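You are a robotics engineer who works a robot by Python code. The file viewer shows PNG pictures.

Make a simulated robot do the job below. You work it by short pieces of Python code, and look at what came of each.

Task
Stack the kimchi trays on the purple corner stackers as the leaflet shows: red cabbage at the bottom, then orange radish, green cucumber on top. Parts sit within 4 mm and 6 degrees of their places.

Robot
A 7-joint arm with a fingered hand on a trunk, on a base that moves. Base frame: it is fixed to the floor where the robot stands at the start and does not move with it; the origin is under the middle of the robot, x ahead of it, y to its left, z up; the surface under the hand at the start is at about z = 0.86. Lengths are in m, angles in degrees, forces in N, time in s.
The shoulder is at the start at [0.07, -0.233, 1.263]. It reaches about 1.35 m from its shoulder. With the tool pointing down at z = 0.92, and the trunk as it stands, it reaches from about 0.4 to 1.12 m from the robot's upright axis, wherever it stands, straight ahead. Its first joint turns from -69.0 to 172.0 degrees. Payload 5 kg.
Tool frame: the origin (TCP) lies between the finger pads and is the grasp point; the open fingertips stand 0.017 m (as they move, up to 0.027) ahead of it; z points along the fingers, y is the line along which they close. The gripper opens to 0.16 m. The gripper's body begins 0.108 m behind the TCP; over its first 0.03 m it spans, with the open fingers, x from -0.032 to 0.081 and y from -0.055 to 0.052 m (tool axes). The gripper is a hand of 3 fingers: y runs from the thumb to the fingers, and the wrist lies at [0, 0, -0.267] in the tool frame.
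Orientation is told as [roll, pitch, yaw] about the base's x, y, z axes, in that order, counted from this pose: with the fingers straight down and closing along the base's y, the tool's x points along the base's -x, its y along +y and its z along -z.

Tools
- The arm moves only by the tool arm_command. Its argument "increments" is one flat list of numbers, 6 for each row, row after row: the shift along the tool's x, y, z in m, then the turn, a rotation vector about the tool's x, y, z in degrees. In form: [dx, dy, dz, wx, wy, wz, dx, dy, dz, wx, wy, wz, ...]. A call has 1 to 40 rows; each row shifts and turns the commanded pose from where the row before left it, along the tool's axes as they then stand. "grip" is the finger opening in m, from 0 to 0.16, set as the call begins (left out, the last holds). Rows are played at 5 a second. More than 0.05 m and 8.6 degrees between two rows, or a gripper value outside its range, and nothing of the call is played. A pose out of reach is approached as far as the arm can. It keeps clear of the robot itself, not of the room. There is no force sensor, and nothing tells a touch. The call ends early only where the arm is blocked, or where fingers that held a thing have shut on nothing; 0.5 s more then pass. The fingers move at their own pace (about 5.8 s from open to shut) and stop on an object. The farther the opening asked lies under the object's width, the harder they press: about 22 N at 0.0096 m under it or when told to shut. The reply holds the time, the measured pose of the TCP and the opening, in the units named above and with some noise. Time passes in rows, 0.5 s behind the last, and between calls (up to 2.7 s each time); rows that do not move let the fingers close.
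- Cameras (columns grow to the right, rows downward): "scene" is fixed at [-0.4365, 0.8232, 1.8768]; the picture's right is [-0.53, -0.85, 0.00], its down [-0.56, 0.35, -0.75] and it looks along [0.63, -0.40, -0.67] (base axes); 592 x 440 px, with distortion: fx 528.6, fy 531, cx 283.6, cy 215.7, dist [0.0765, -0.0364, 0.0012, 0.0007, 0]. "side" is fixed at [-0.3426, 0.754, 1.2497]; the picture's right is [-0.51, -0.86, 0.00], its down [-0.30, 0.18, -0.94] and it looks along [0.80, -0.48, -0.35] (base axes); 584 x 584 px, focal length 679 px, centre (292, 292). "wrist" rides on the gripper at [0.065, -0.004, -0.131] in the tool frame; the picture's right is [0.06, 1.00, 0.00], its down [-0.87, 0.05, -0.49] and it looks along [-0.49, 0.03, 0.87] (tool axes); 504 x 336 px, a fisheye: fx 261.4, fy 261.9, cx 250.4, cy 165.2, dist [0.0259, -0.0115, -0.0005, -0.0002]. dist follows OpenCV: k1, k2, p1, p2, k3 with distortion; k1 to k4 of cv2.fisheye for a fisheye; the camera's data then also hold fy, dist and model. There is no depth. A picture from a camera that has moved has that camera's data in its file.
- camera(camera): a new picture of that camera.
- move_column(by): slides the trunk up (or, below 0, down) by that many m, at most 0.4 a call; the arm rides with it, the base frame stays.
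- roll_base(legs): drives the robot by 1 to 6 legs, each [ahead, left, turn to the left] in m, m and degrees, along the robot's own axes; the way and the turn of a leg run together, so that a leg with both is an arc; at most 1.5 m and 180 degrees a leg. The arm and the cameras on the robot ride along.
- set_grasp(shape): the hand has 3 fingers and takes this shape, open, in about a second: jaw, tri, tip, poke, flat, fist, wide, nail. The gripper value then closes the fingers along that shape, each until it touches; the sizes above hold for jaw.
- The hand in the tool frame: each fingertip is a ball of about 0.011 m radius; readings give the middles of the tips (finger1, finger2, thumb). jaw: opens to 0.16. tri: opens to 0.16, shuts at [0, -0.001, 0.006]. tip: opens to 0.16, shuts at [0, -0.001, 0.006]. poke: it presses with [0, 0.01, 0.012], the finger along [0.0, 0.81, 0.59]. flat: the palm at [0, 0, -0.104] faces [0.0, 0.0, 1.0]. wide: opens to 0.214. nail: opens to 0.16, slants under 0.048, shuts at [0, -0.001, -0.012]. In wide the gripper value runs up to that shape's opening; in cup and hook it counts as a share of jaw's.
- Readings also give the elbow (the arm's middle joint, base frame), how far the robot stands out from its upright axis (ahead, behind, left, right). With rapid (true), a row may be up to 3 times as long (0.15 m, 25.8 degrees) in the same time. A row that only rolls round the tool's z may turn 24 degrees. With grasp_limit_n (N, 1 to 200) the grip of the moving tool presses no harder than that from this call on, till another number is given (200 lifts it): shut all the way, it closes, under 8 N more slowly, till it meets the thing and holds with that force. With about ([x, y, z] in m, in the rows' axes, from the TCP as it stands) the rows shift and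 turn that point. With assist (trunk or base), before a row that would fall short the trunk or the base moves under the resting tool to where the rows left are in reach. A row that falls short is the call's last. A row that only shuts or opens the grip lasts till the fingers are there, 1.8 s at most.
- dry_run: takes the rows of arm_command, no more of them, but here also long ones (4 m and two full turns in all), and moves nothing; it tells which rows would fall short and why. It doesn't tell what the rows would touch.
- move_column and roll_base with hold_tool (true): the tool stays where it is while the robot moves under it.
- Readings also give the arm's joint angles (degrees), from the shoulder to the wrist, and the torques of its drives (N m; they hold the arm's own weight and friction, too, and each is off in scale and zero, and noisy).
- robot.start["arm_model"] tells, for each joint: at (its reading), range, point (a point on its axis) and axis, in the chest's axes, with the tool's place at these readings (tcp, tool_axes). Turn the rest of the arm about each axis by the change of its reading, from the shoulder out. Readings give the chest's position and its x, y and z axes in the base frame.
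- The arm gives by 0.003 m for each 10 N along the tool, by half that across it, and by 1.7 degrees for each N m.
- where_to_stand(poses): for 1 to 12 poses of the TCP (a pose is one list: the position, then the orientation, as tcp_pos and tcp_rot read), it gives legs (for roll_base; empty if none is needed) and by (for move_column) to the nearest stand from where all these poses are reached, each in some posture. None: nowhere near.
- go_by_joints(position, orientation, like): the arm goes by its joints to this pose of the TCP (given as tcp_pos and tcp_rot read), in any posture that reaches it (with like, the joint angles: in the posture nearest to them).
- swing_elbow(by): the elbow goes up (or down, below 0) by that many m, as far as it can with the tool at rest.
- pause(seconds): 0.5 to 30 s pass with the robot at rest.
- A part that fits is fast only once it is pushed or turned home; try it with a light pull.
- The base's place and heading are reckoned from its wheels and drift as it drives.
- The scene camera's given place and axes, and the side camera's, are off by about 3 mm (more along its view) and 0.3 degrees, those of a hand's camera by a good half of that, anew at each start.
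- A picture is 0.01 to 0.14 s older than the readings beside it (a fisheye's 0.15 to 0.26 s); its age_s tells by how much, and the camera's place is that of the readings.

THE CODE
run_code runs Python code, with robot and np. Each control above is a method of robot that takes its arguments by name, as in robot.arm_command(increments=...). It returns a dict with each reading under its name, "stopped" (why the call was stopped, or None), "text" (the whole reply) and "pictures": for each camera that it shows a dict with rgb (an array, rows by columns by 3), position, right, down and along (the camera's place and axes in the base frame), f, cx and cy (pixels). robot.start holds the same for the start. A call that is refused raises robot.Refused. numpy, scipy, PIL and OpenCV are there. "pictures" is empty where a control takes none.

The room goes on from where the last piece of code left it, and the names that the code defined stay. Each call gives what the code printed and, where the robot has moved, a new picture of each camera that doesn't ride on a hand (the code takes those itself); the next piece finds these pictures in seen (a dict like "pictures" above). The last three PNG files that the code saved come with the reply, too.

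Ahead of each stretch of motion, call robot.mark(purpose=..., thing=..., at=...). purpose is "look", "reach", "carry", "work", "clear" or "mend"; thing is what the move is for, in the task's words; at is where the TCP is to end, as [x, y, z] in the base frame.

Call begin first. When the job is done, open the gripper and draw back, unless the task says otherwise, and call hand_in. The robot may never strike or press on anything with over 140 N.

Request:
begin()

```text
The code runs in /workdir/runs/start0.
clock: 0.0
tcp_pos: [0.694, -0.0226, 1.1316]
tcp_rot: [0.1, 0.0, 0.0]
finger_gap: 0.1599
shape: jaw
fingertips: [[0.015, 0.0896, 0.0066], [-0.0151, 0.0896, 0.0073], [-0.0004, -0.0919, 0.0046]]
joint angles: [118.9, 23.6, -100.5, 106.9, -83.7, 25.4, 82.3]
joint torques: [46.38, -0.49, 17.86, -4.85, -0.22, 0.04, 0.75]
elbow: [0.5388, -0.4235, 1.514]
trunk travel left (down, up): [-0.653, 0.287]
robot x, y, heading: [0.0008, -0.003, 0.1]
stands out: [0.749, 0.28, 0.28, 0.508]
chest position: [0.006, -0.0039, 1.2621]
chest axes: [[1.0, 0.0, -0.0046], [0.0, 1.0, 0.0027], [0.0046, -0.0027, 1.0]]
at 0 s; pictures: scene, side
```

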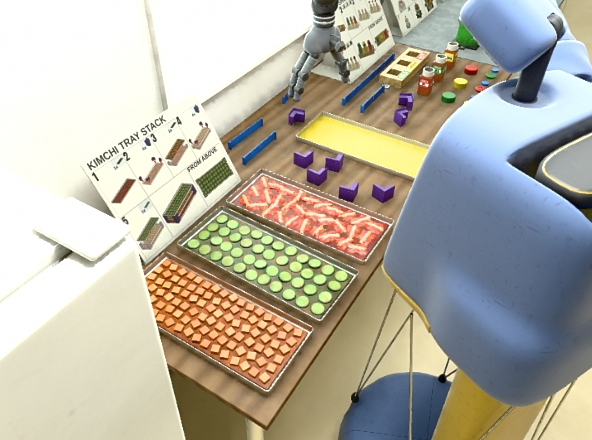

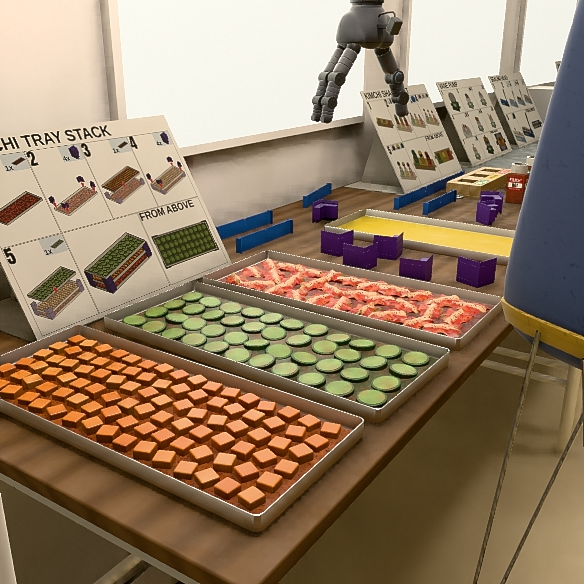

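```python
from PIL import Image
import cv2
print(robot.start.keys())
print(robot.start['arm_model'])
P={}
for c in ['scene','side','wrist']:
    r=robot.camera(camera=c)
    P[c]=r['pictures'][c]
    print({k:v for k,v in P[c].items() if k!='rgb'})
def sv(a,name,s=2,box=None):
    im=Image.fromarray(a)
    if box: im=im.crop(box)
    im=im.resize((int(im.width*s),int(im.height*s)),Image.LANCZOS); im.save(name)
sv(P['side']['rgb'],'a.png',5,(0,100,250,350))
sv(P['scene']['rgb'],'b.png',2.5)
sv(P['wrist']['rgb'],'c.png',3)
```

```text
dict_keys(['stopped', 'text', 'clock', 'tcp_pos', 'tcp_rot', 'finger_gap', 'shape', 'fingertips', 'joint angles', 'joint torques', 'elbow', 'trunk travel left (down, up)', 'robot x, y, heading', 'stands out', 'chest position', 'chest axes', 'pictures', 'arm_model'])
{'at': [118.91, 23.58, -100.52, 106.9, -83.72, 25.41, 82.28], 'range': [[-66.0, 170.0], [-23.0, 147.0], [-147.0, 147.0], [2.0, 144.0], [-84.0, 84.0], [-115.0, 115.0], [-172.0, 172.0]], 'point': [[0.0642, -0.1419, 0.0012], [0.0642, -0.2298, 0.0015], [0.199, -0.297, 0.0769], [0.5299, -0.4198, 0.2541], [0.6403, -0.0094, 0.2275], [0.6811, -0.0152, 0.1428], [0.6816, -0.0154, 0.0878]], 'axis': [[0.0, -1.0, 0.0027], [0.4875, -0.0024, -0.8731], [0.8002, -0.3988, 0.4479], [-0.4155, 0.1697, 0.8936], [0.8914, -0.1197, 0.4372], [0.1346, 0.9909, -0.0033], [0.0084, -0.0045, -1.0]], 'slides': [False, False, False, False, False, False, False], 'tcp': [0.6833, -0.0164, -0.124], 'tool_axes': [[-1.0, 0.0002, -0.0084], [0.0002, 1.0, -0.0045], [0.0084, -0.0045, -1.0]]}
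{'position': array([-0.4365,  0.8232,  1.8768]), 'right': array([-0.5337, -0.8456,  0.    ]), 'down': array([-0.5624,  0.355 , -0.7468]), 'along': array([ 0.6315, -0.3986, -0.665 ]), 'f': 528.6, 'cx': 283.6, 'cy': 215.7, 'fy': 531.0, 'dist': array([ 0.0765, -0.0364,  0.0012,  0.0007,  0.    ]), 'model': 'radial', 'age_s': 0.014}
{'position': array([-0.3426,  0.754 ,  1.2497]), 'right': array([-0.5147, -0.8574,  0.    ]), 'down': array([-0.2972,  0.1784, -0.938 ]), 'along': array([ 0.8042, -0.4828, -0.3467]), 'f': 678.6, 'cx': 292.0, 'cy': 292.0, 'age_s': 0.041}
{'position': array([ 0.6288, -0.0278,  1.2606]), 'right': array([-6.130e-02,  9.981e-01,  5.000e-04]), 'down': array([0.8689, 0.0531, 0.4921]), 'along': array([ 0.4912,  0.0306, -0.8706]), 'f': 261.4, 'cx': 250.4, 'cy': 165.2, 'fy': 261.9, 'dist': array([ 0.0259, -0.0115, -0.0005, -0.0002]), 'model': 'fisheye', 'age_s': 0.222}
at 0 s; pictures: a.png, b.png, c.png
```

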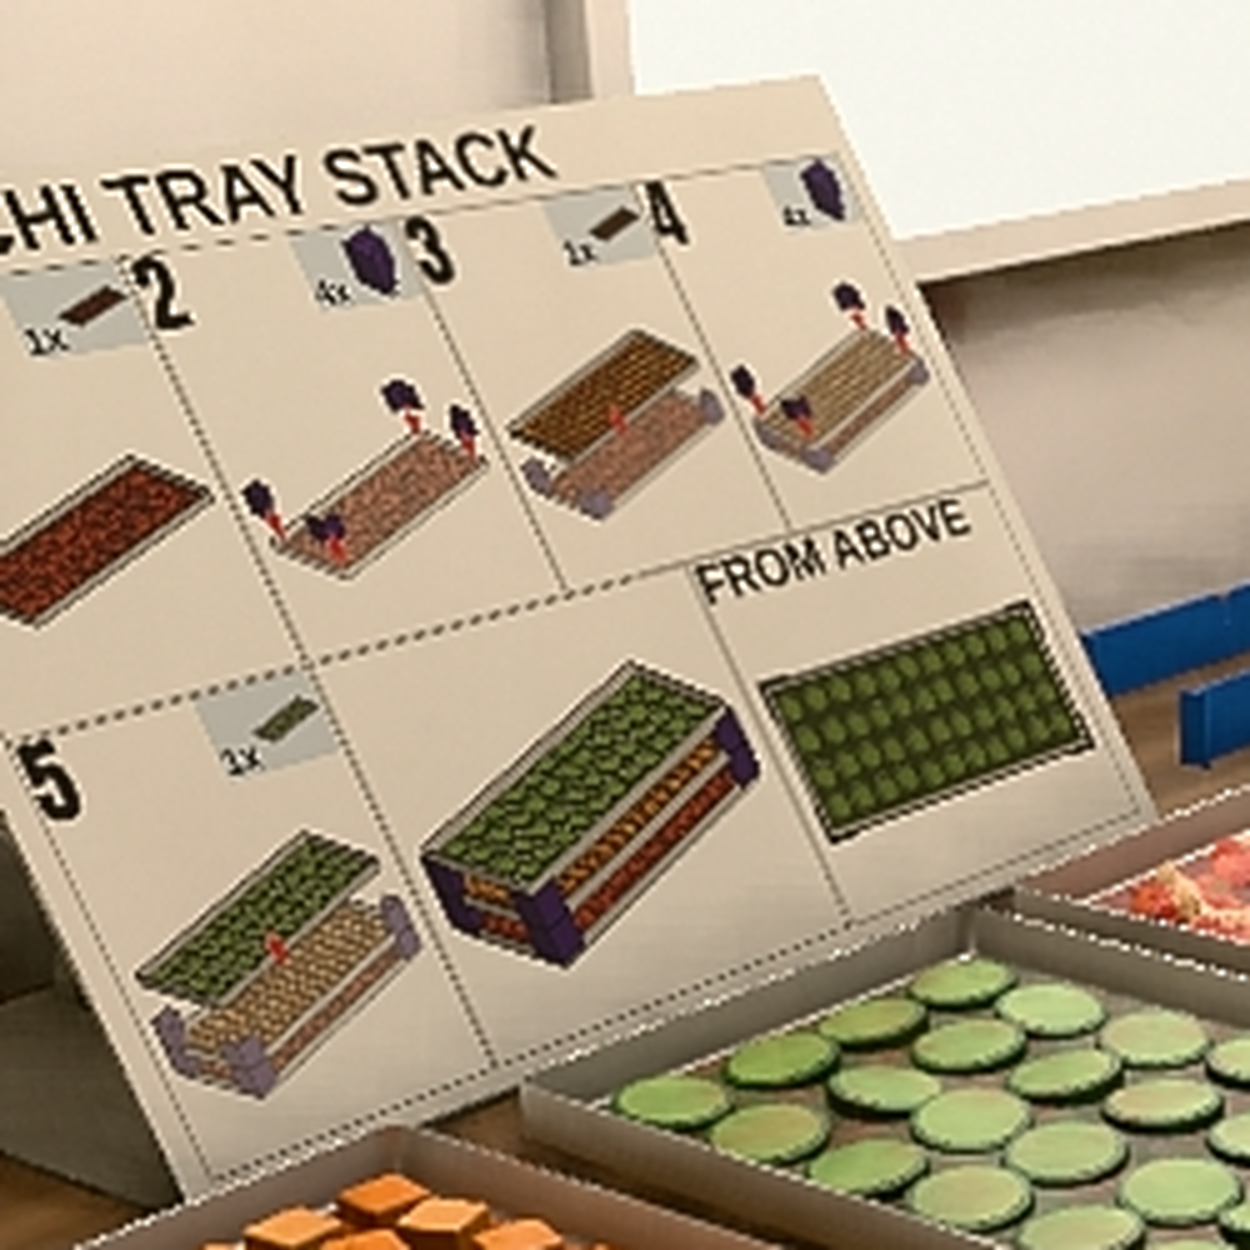

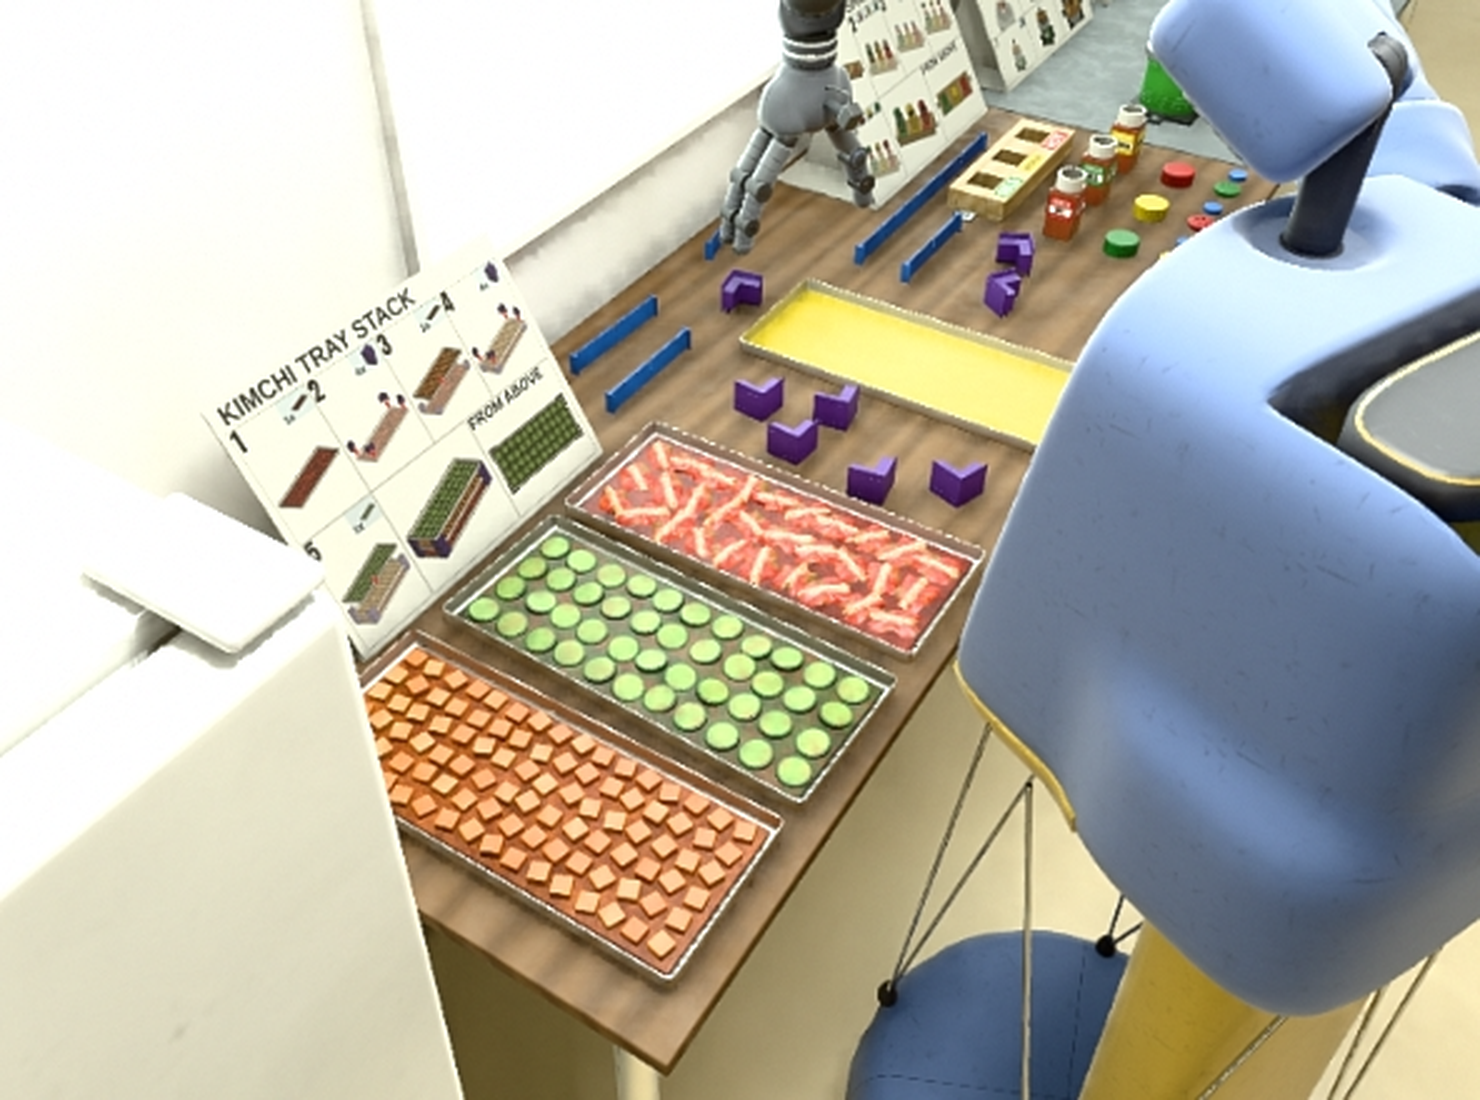

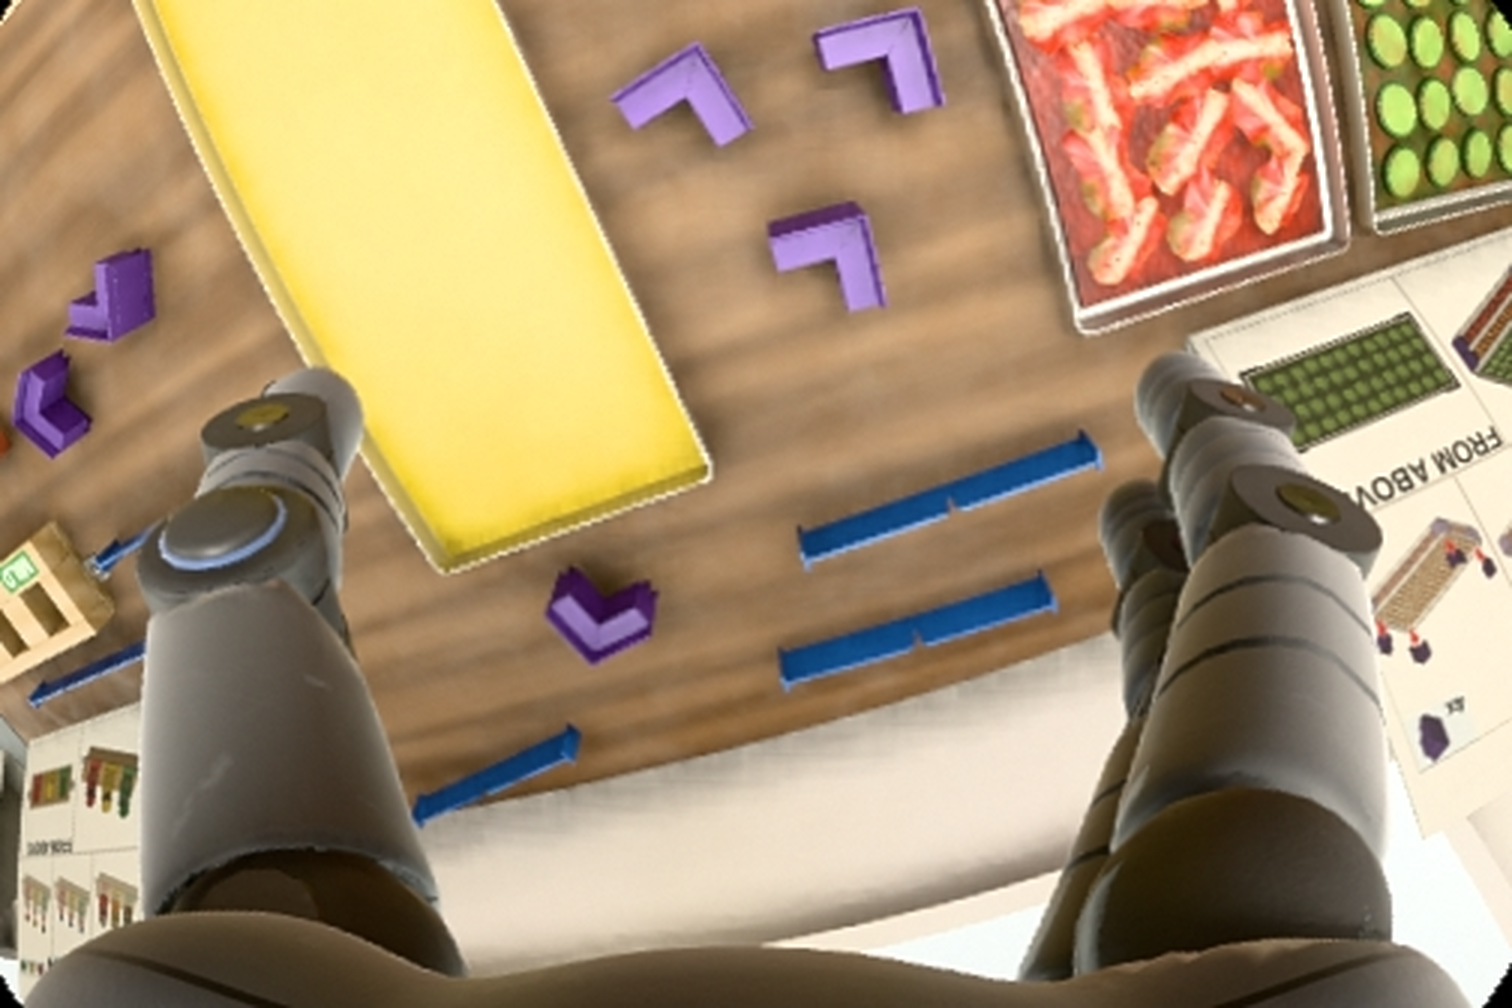

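```python
def grab(c,n=6):
    ps=[robot.camera(camera=c)['pictures'][c] for _ in range(n)]
    p=dict(ps[-1]); p['rgb']=np.clip(np.mean([q['rgb'].astype(float) for q in ps],0)+.5,0,255).astype(np.uint8)
    for k in ['position','right','down','along']: p[k]=np.mean([q[k] for q in ps],0)
    return p
def Rc(p):
    R=np.array([p['right'],p['down'],p['along']],float)
    u,s,vt=np.linalg.svd(R); return u@vt
def proj(p,X):
    X=np.asarray(X,float); sh=X.shape[:-1]
    Y=(X.reshape(-1,3)-p['position'])@Rc(p).T
    fx=p['f'];fy=p.get('fy',fx); m=p.get('model')
    if m=='fisheye':
        r=np.hypot(Y[:,0],Y[:,1])+1e-12; th=np.arctan2(r,Y[:,2]); k=p['dist']
        td=th*(1+k[0]*th**2+k[1]*th**4+k[2]*th**6+k[3]*th**8)
        x=td*Y[:,0]/r;y=td*Y[:,1]/r
    else:
        x=Y[:,0]/Y[:,2];y=Y[:,1]/Y[:,2]
        if m=='radial':
            k1,k2,p1,p2,k3=p['dist']; r2=x*x+y*y; d=1+k1*r2+k2*r2**2+k3*r2**3
            x,y=x*d+2*p1*x*y+p2*(r2+2*x*x), y*d+p1*(r2+2*y*y)+2*p2*x*y
    return np.stack([fx*x+p['cx'],fy*y+p['cy']],-1).reshape(sh+(2,))
def ray(p,uv):
    uv=np.asarray(uv,float).reshape(-1,2)
    fx=p['f'];fy=p.get('fy',fx); m=p.get('model')
    x=(uv[:,0]-p['cx'])/fx;y=(uv[:,1]-p['cy'])/fy
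    if m=='fisheye':
        td=np.hypot(x,y)+1e-12; th=td.copy();k=p['dist']
        for _ in range(20): th=td/(1+k[0]*th**2+k[1]*th**4+k[2]*th**6+k[3]*th**8)
        d=np.stack([np.sin(th)*x/td,np.sin(th)*y/td,np.cos(th)],-1)
    else:
        if m=='radial':
            k1,k2,p1,p2,k3=p['dist'];x0,y0=x.copy(),y.copy()
            for _ in range(20):
                r2=x*x+y*y; dd=1+k1*r2+k2*r2**2+k3*r2**3
                x,y=(x0-2*p1*x*y-p2*(r2+2*x*x))/dd,(y0-p1*(r2+2*y*y)-2*p2*x*y)/dd
        d=np.stack([x,y,np.ones_like(x)],-1); d/=np.linalg.norm(d,axis=1)[:,None]
    return d@Rc(p)
def onz(p,uv,z):
    d=ray(p,uv); t=(z-p['position'][2])/d[:,2]
    return (p['position']+d*t[:,None]).squeeze()
def tri(obs):
    A=np.zeros((3,3));b=np.zeros(3)
    for p,uv in obs:
        d=ray(p,uv)[0];M=np.eye(3)-np.outer(d,d);A+=M;b+=M@p['position']
    X=np.linalg.solve(A,b)
    return X,[np.round(proj(p,X)-uv,1) for p,uv in obs]
def zoom(p,box,s,name=None,pts=None,lines=None,step=10):
    a=p['rgb'] if isinstance(p,dict) else p
    x0,y0,x1,y1=box
    im=np.array(Image.fromarray(a).crop(box).resize((int((x1-x0)*s),int((y1-y0)*s)),Image.BICUBIC))
    T=lambda u,v:(int(round((u-x0+.5)*s-.5)),int(round((v-y0+.5)*s-.5)))
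    if step:
        for u in range((x0//step+1)*step,x1,step):
            X=T(u,0)[0]; cv2.line(im,(X,0),(X,8),(255,255,255),1); cv2.putText(im,str(u),(X-12,20),0,.4,(0,255,255),1)
        for v in range((y0//step+1)*step,y1,step):
            Y=T(0,v)[1]; cv2.line(im,(0,Y),(8,Y),(255,255,255),1); cv2.putText(im,str(v),(10,Y+4),0,.4,(0,255,255),1)
    if pts is not None:
        for q in pts: cv2.circle(im,T(*q),2,(0,255,0),-1)
    if lines is not None:
        for L in lines:
            for a_,b_ in zip(L[:-1],L[1:]): cv2.line(im,T(*a_),T(*b_),(0,255,0),1,cv2.LINE_AA)
    if name: Image.fromarray(im).save(name)
    return im
np.set_printoptions(precision=4,suppress=True,linewidth=150)
P0={c:grab(c,8) for c in ['scene','side','wrist']}
zoom(P0['side'],(305,185,515,295),7,'a.png')
zoom(P0['scene'],(280,85,420,210),9,'b.png')
zoom(P0['wrist'],(170,0,330,115),9,'c.png')
```

```text
at 0 s; pictures: a.png, b.png, c.png
```

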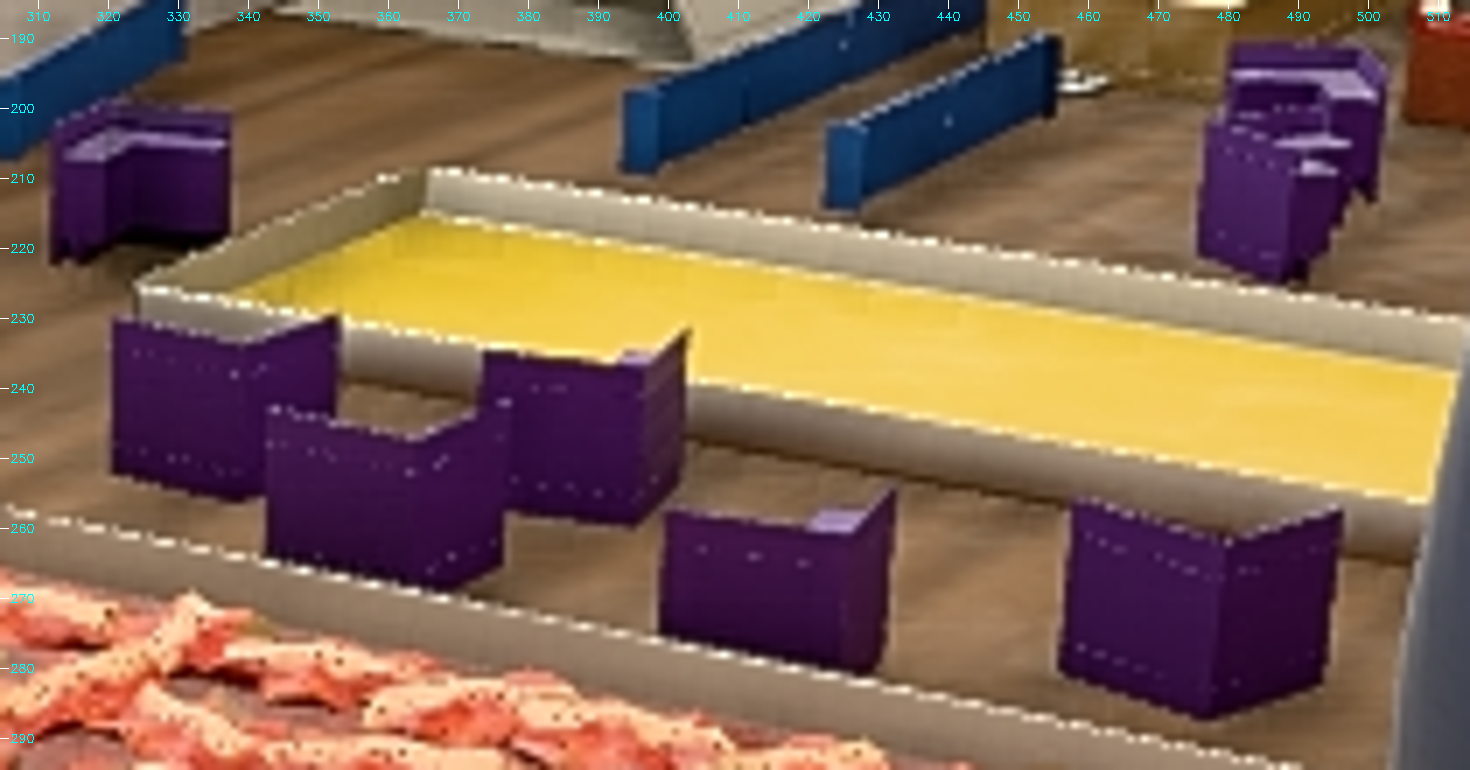

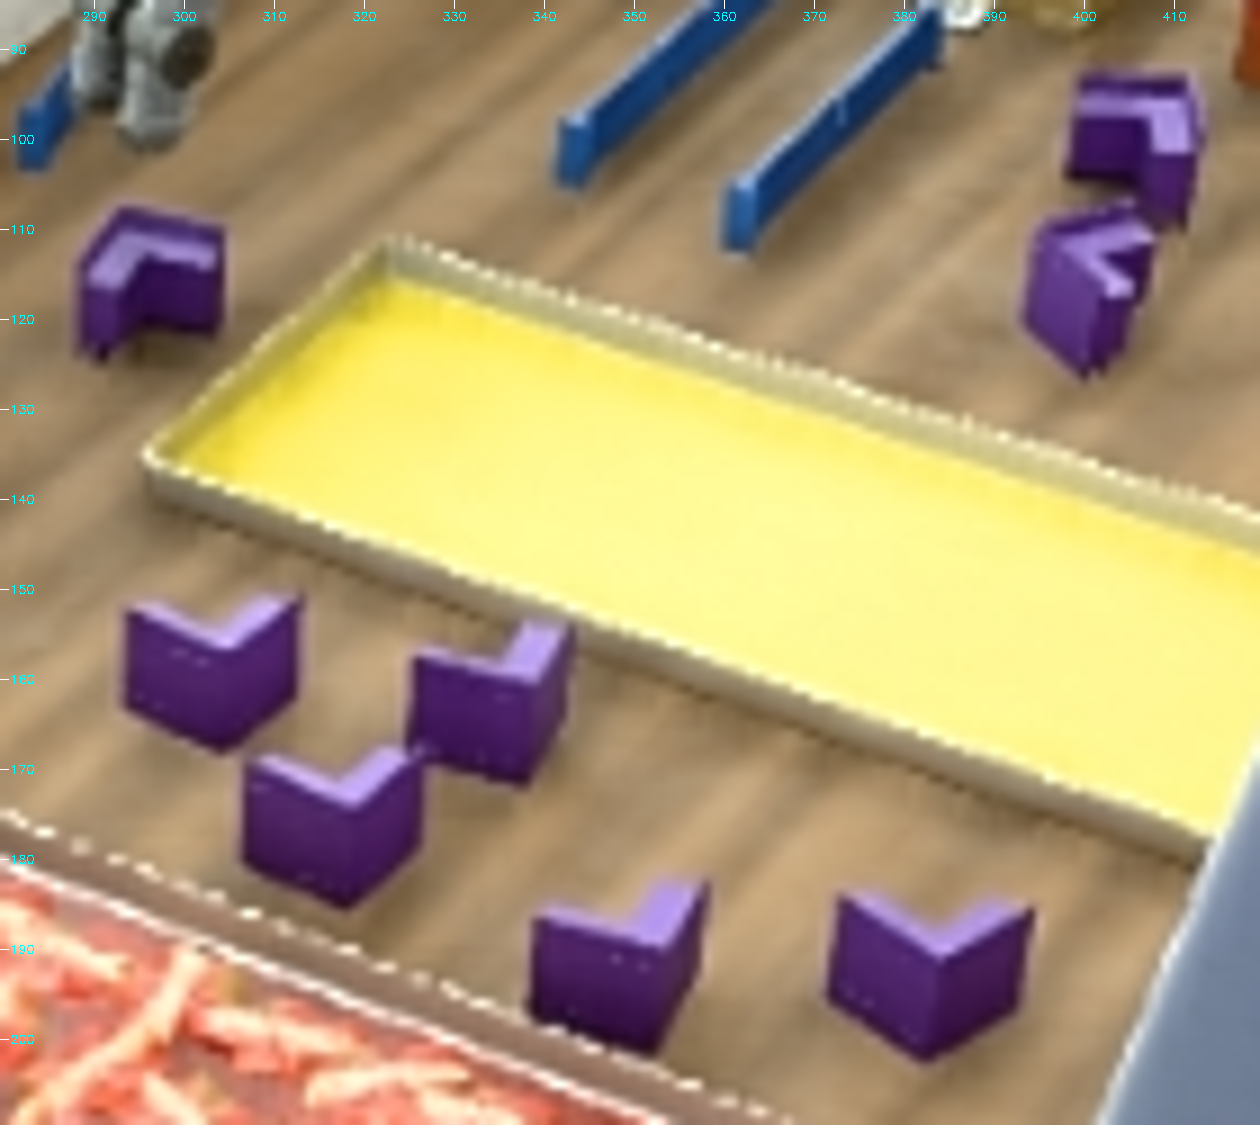

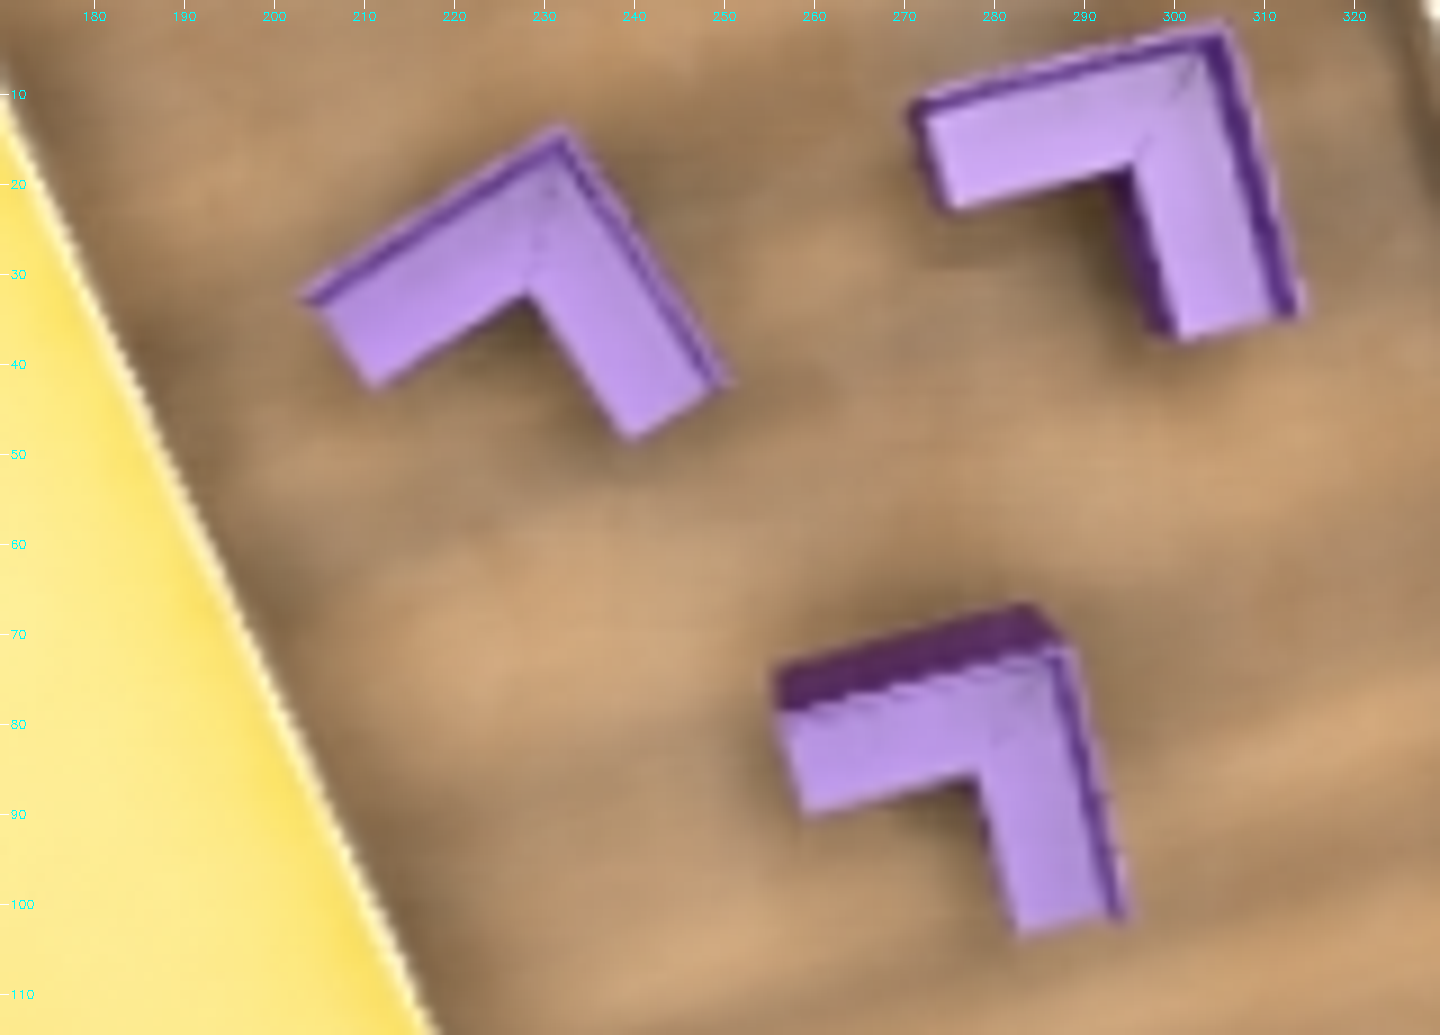

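```python
def gam(p,g=0.55):
    q=dict(p); q['rgb']=(255*(p['rgb']/255.)**g).astype(np.uint8); return q
a=zoom(gam(P0['side']),(305,192,345,230),20,step=5)
b=zoom(gam(P0['side']),(468,188,508,230),20,step=5)
Image.fromarray(np.hstack([a,b[-a.shape[0]:]])).save('a.png')
a=zoom(gam(P0['wrist']),(175,180,225,230),15,step=5)
b=zoom(gam(P0['wrist']),(0,78,60,158),9.375,step=5)
Image.fromarray(np.hstack([a,b])).save('b.png')
def ortho(p,xr,yr,z,res=0.001):
    xs=np.arange(xr[1],xr[0],-res);ys=np.arange(yr[1],yr[0],-res)
    X,Y=np.meshgrid(xs,ys,indexing='ij')
    uv=proj(p,np.stack([X,Y,np.full_like(X,z)],-1)).astype(np.float32)
    im=cv2.remap(p['rgb'],uv[...,0],uv[...,1],cv2.INTER_CUBIC)
    st=0.1 if res>=0.0005 else (0.02 if res>0.00015 else 0.01)
    for x in np.arange(np.ceil(xr[0]/st)*st,xr[1],st):
        r=int(round((xr[1]-x)/res));cv2.line(im,(0,r),(10,r),(0,255,255),1);cv2.putText(im,'%.2f'%x,(12,r+4),0,.4,(0,255,255),1)
    for y in np.arange(np.ceil(yr[0]/st)*st,yr[1],st):
        c=int(round((yr[1]-y)/res));cv2.line(im,(c,0),(c,10),(0,255,255),1);cv2.putText(im,'%.2f'%y,(c-15,22),0,.4,(0,255,255),1)
    return im
Image.fromarray(ortho(P0['scene'],(0.0,1.1),(-0.6,0.85),0.875)).save('c.png')
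S,D,W=P0['scene'],P0['side'],P0['wrist']
print(tri([(S,(304.5,156.5)),(D,(338.5,233.5)),(W,(288.5,71))]))
print(tri([(S,(293.3,151.7)),(D,(320.5,230)),(W,(295.7,101.3))]))
print(tri([(S,(313.3,150.3)),(D,(353,229.5)),(W,(256,79))]))
print(tri([(S,(318.5,174)),(D,(364,247)),(W,(306,1.5))]))
print(tri([(S,(338.5,160.3)),(D,(396.5,236.7)),(W,(232,13))]))
print(tri([(S,(304.2,168.2)),(D,(338.5,256)),(W,(284,66.5))]))
print(tri([(S,(337.8,172)),(D,(395.5,259.7))]))
print(tri([(S,(382.3,202.5)),(D,(477,287.3))]))
print(tri([(S,(384,190.7)),(D,(479.5,262))]))
print(tri([(S,(373,183.7)),(D,(457.7,255.7))]))
print(tri([(S,(394.5,185.2)),(D,(496.3,257))]))
```

```text
(array([0.6848, 0.0321, 0.9047]), [array([1.5, 0.2]), array([0.8, 0.5]), array([3.2, 3.3])])
(array([0.7269, 0.0467, 0.9036]), [array([1.5, 0.2]), array([0.3, 0.7]), array([2.7, 2.9])])
(array([ 0.6991, -0.0116,  0.9037]), [array([1.4, 0.2]), array([0.5, 0.3]), array([3. , 2.8])])
(array([0.5872, 0.0459, 0.905 ]), [array([ 1.7, -0. ]), array([0.2, 0.4]), array([3.2, 2.9])])
(array([ 0.6112, -0.0476,  0.9054]), [array([ 1.8, -0.2]), array([0.2, 0.1]), array([3.6, 2.7])])
(array([0.6847, 0.0314, 0.8595]), [array([1.5, 0. ]), array([0.5, 0.6]), array([2.9, 2.7])])
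(array([ 0.6098, -0.0437,  0.8616]), [array([0.8, 0.1]), array([-1.3, -0.1])])
(array([ 0.4204, -0.0657,  0.8607]), [array([0.6, 0.1]), array([-1.1, -0.2])])
(array([ 0.4205, -0.0652,  0.9056]), [array([0.7, 0.1]), array([-1.3, -0.2])])
(array([ 0.463 , -0.0582,  0.9062]), [array([0.4, 0.1]), array([-0.8, -0.1])])
(array([ 0.4223, -0.1062,  0.9072]), [array([0.7, 0.2]), array([-1.3, -0.2])])
at 0 s; pictures: a.png, b.png, c.png
```

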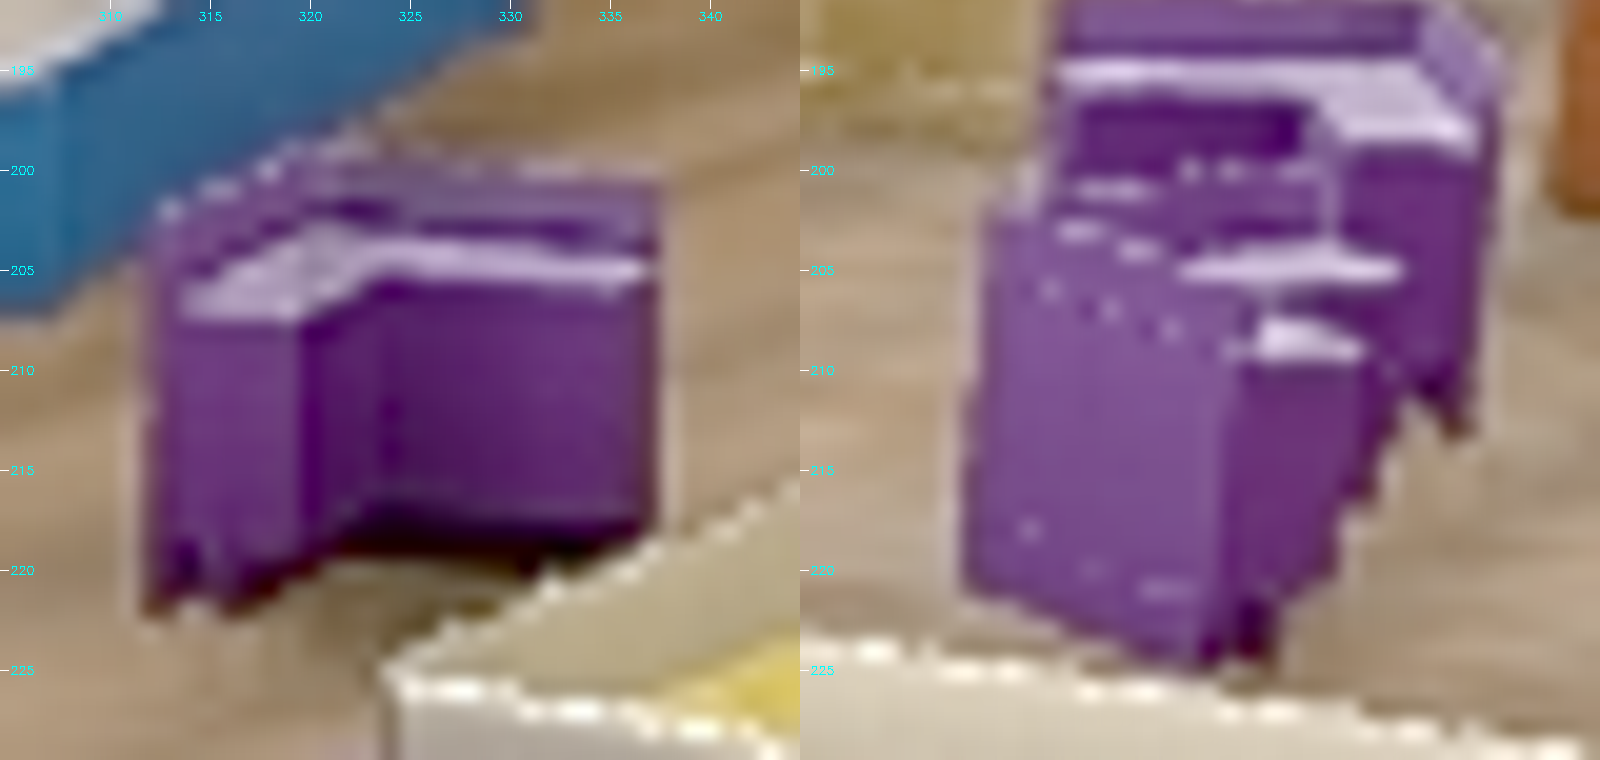

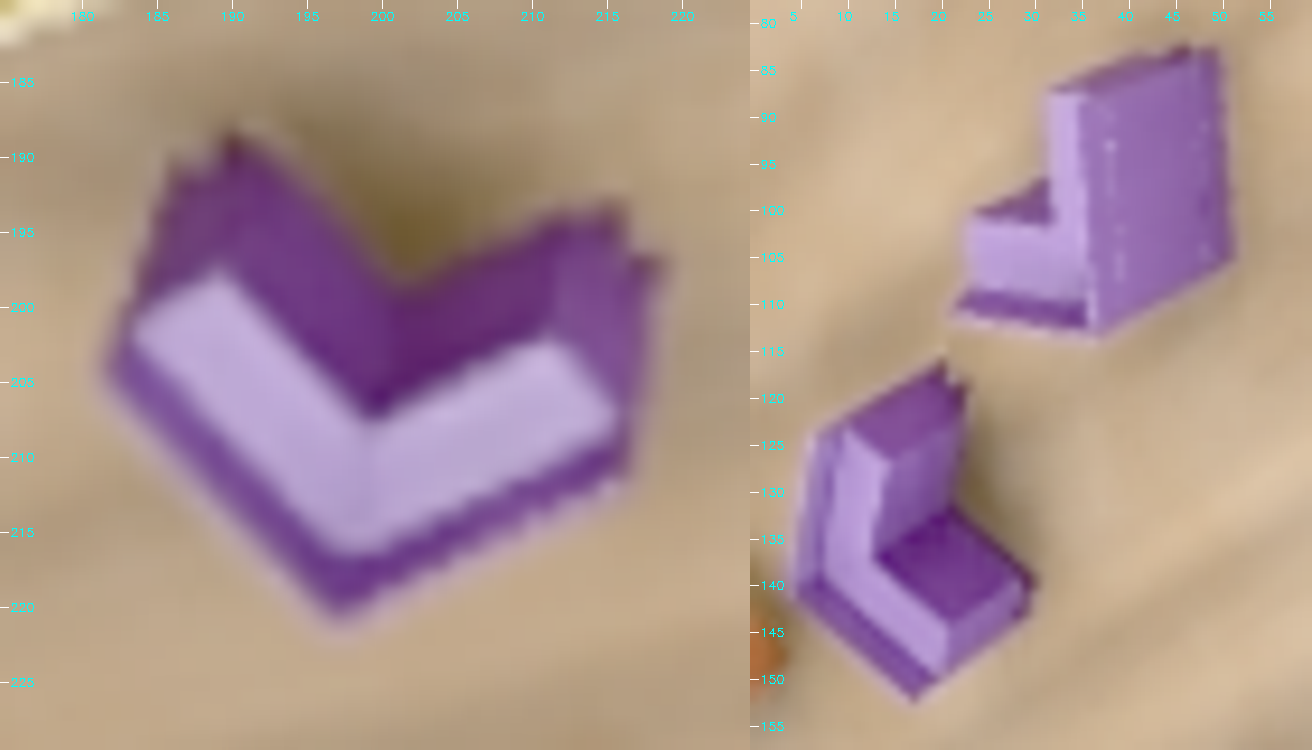

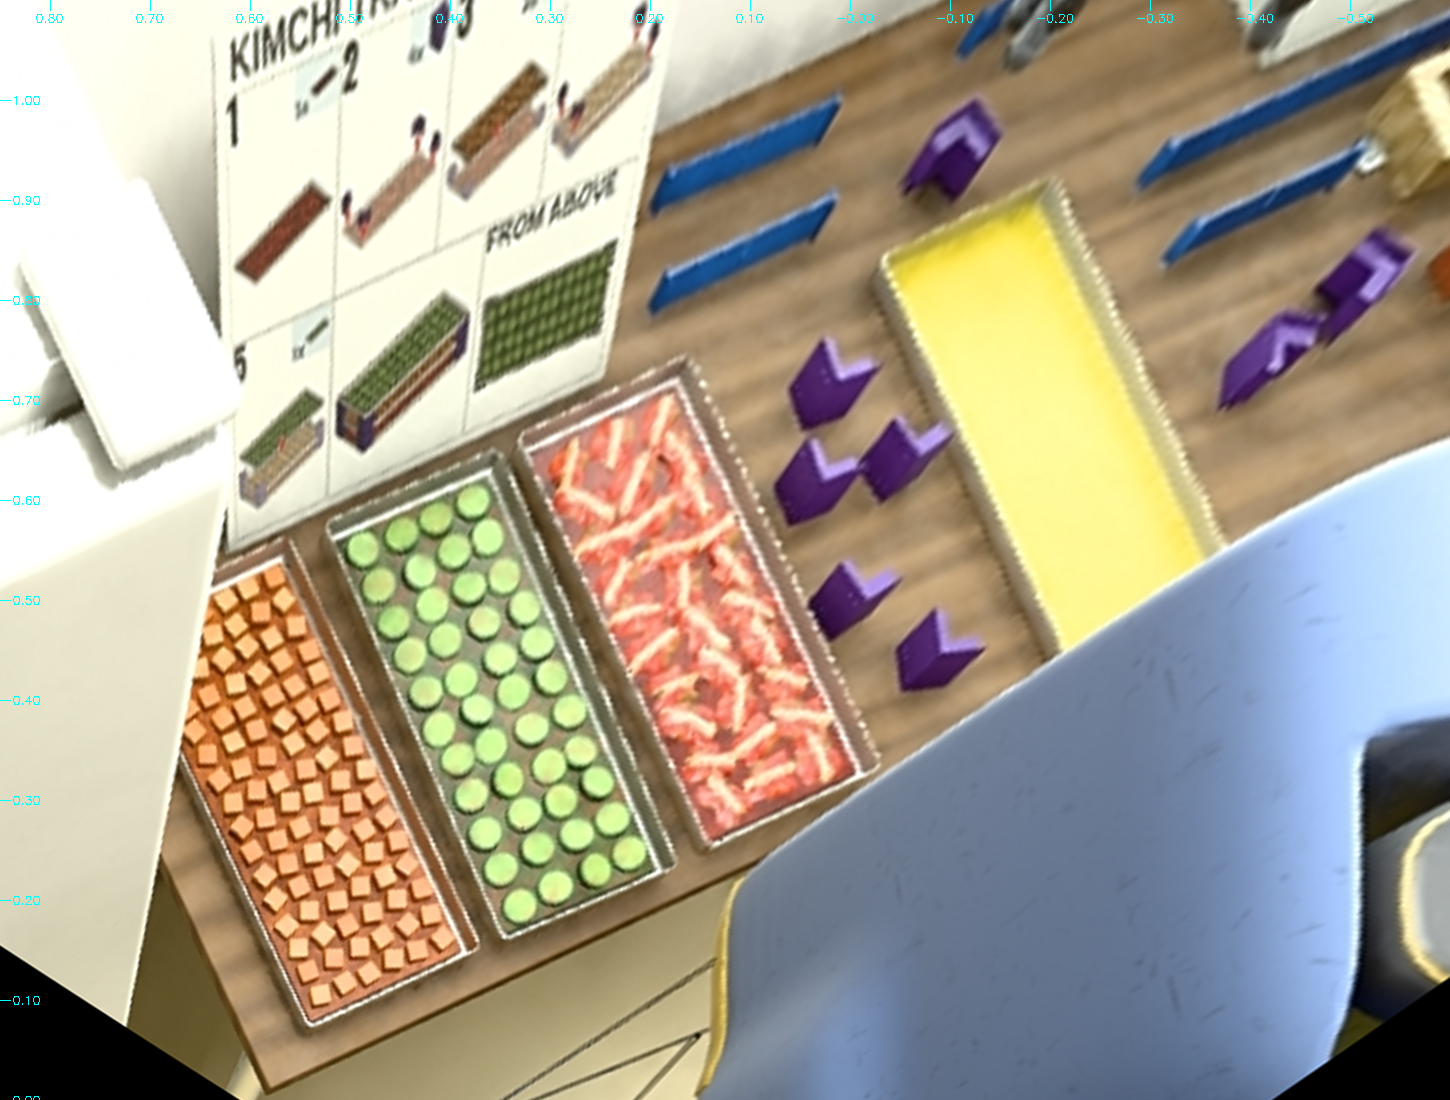

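```python
zoom(D,(330,270,520,440),8,'a.png')
zoom(D,(60,235,300,345),6.3,'b.png')
zoom(W,(320,0,504,125),8,'c.png')
```

```text
at 0 s; pictures: a.png, b.png, c.png
```

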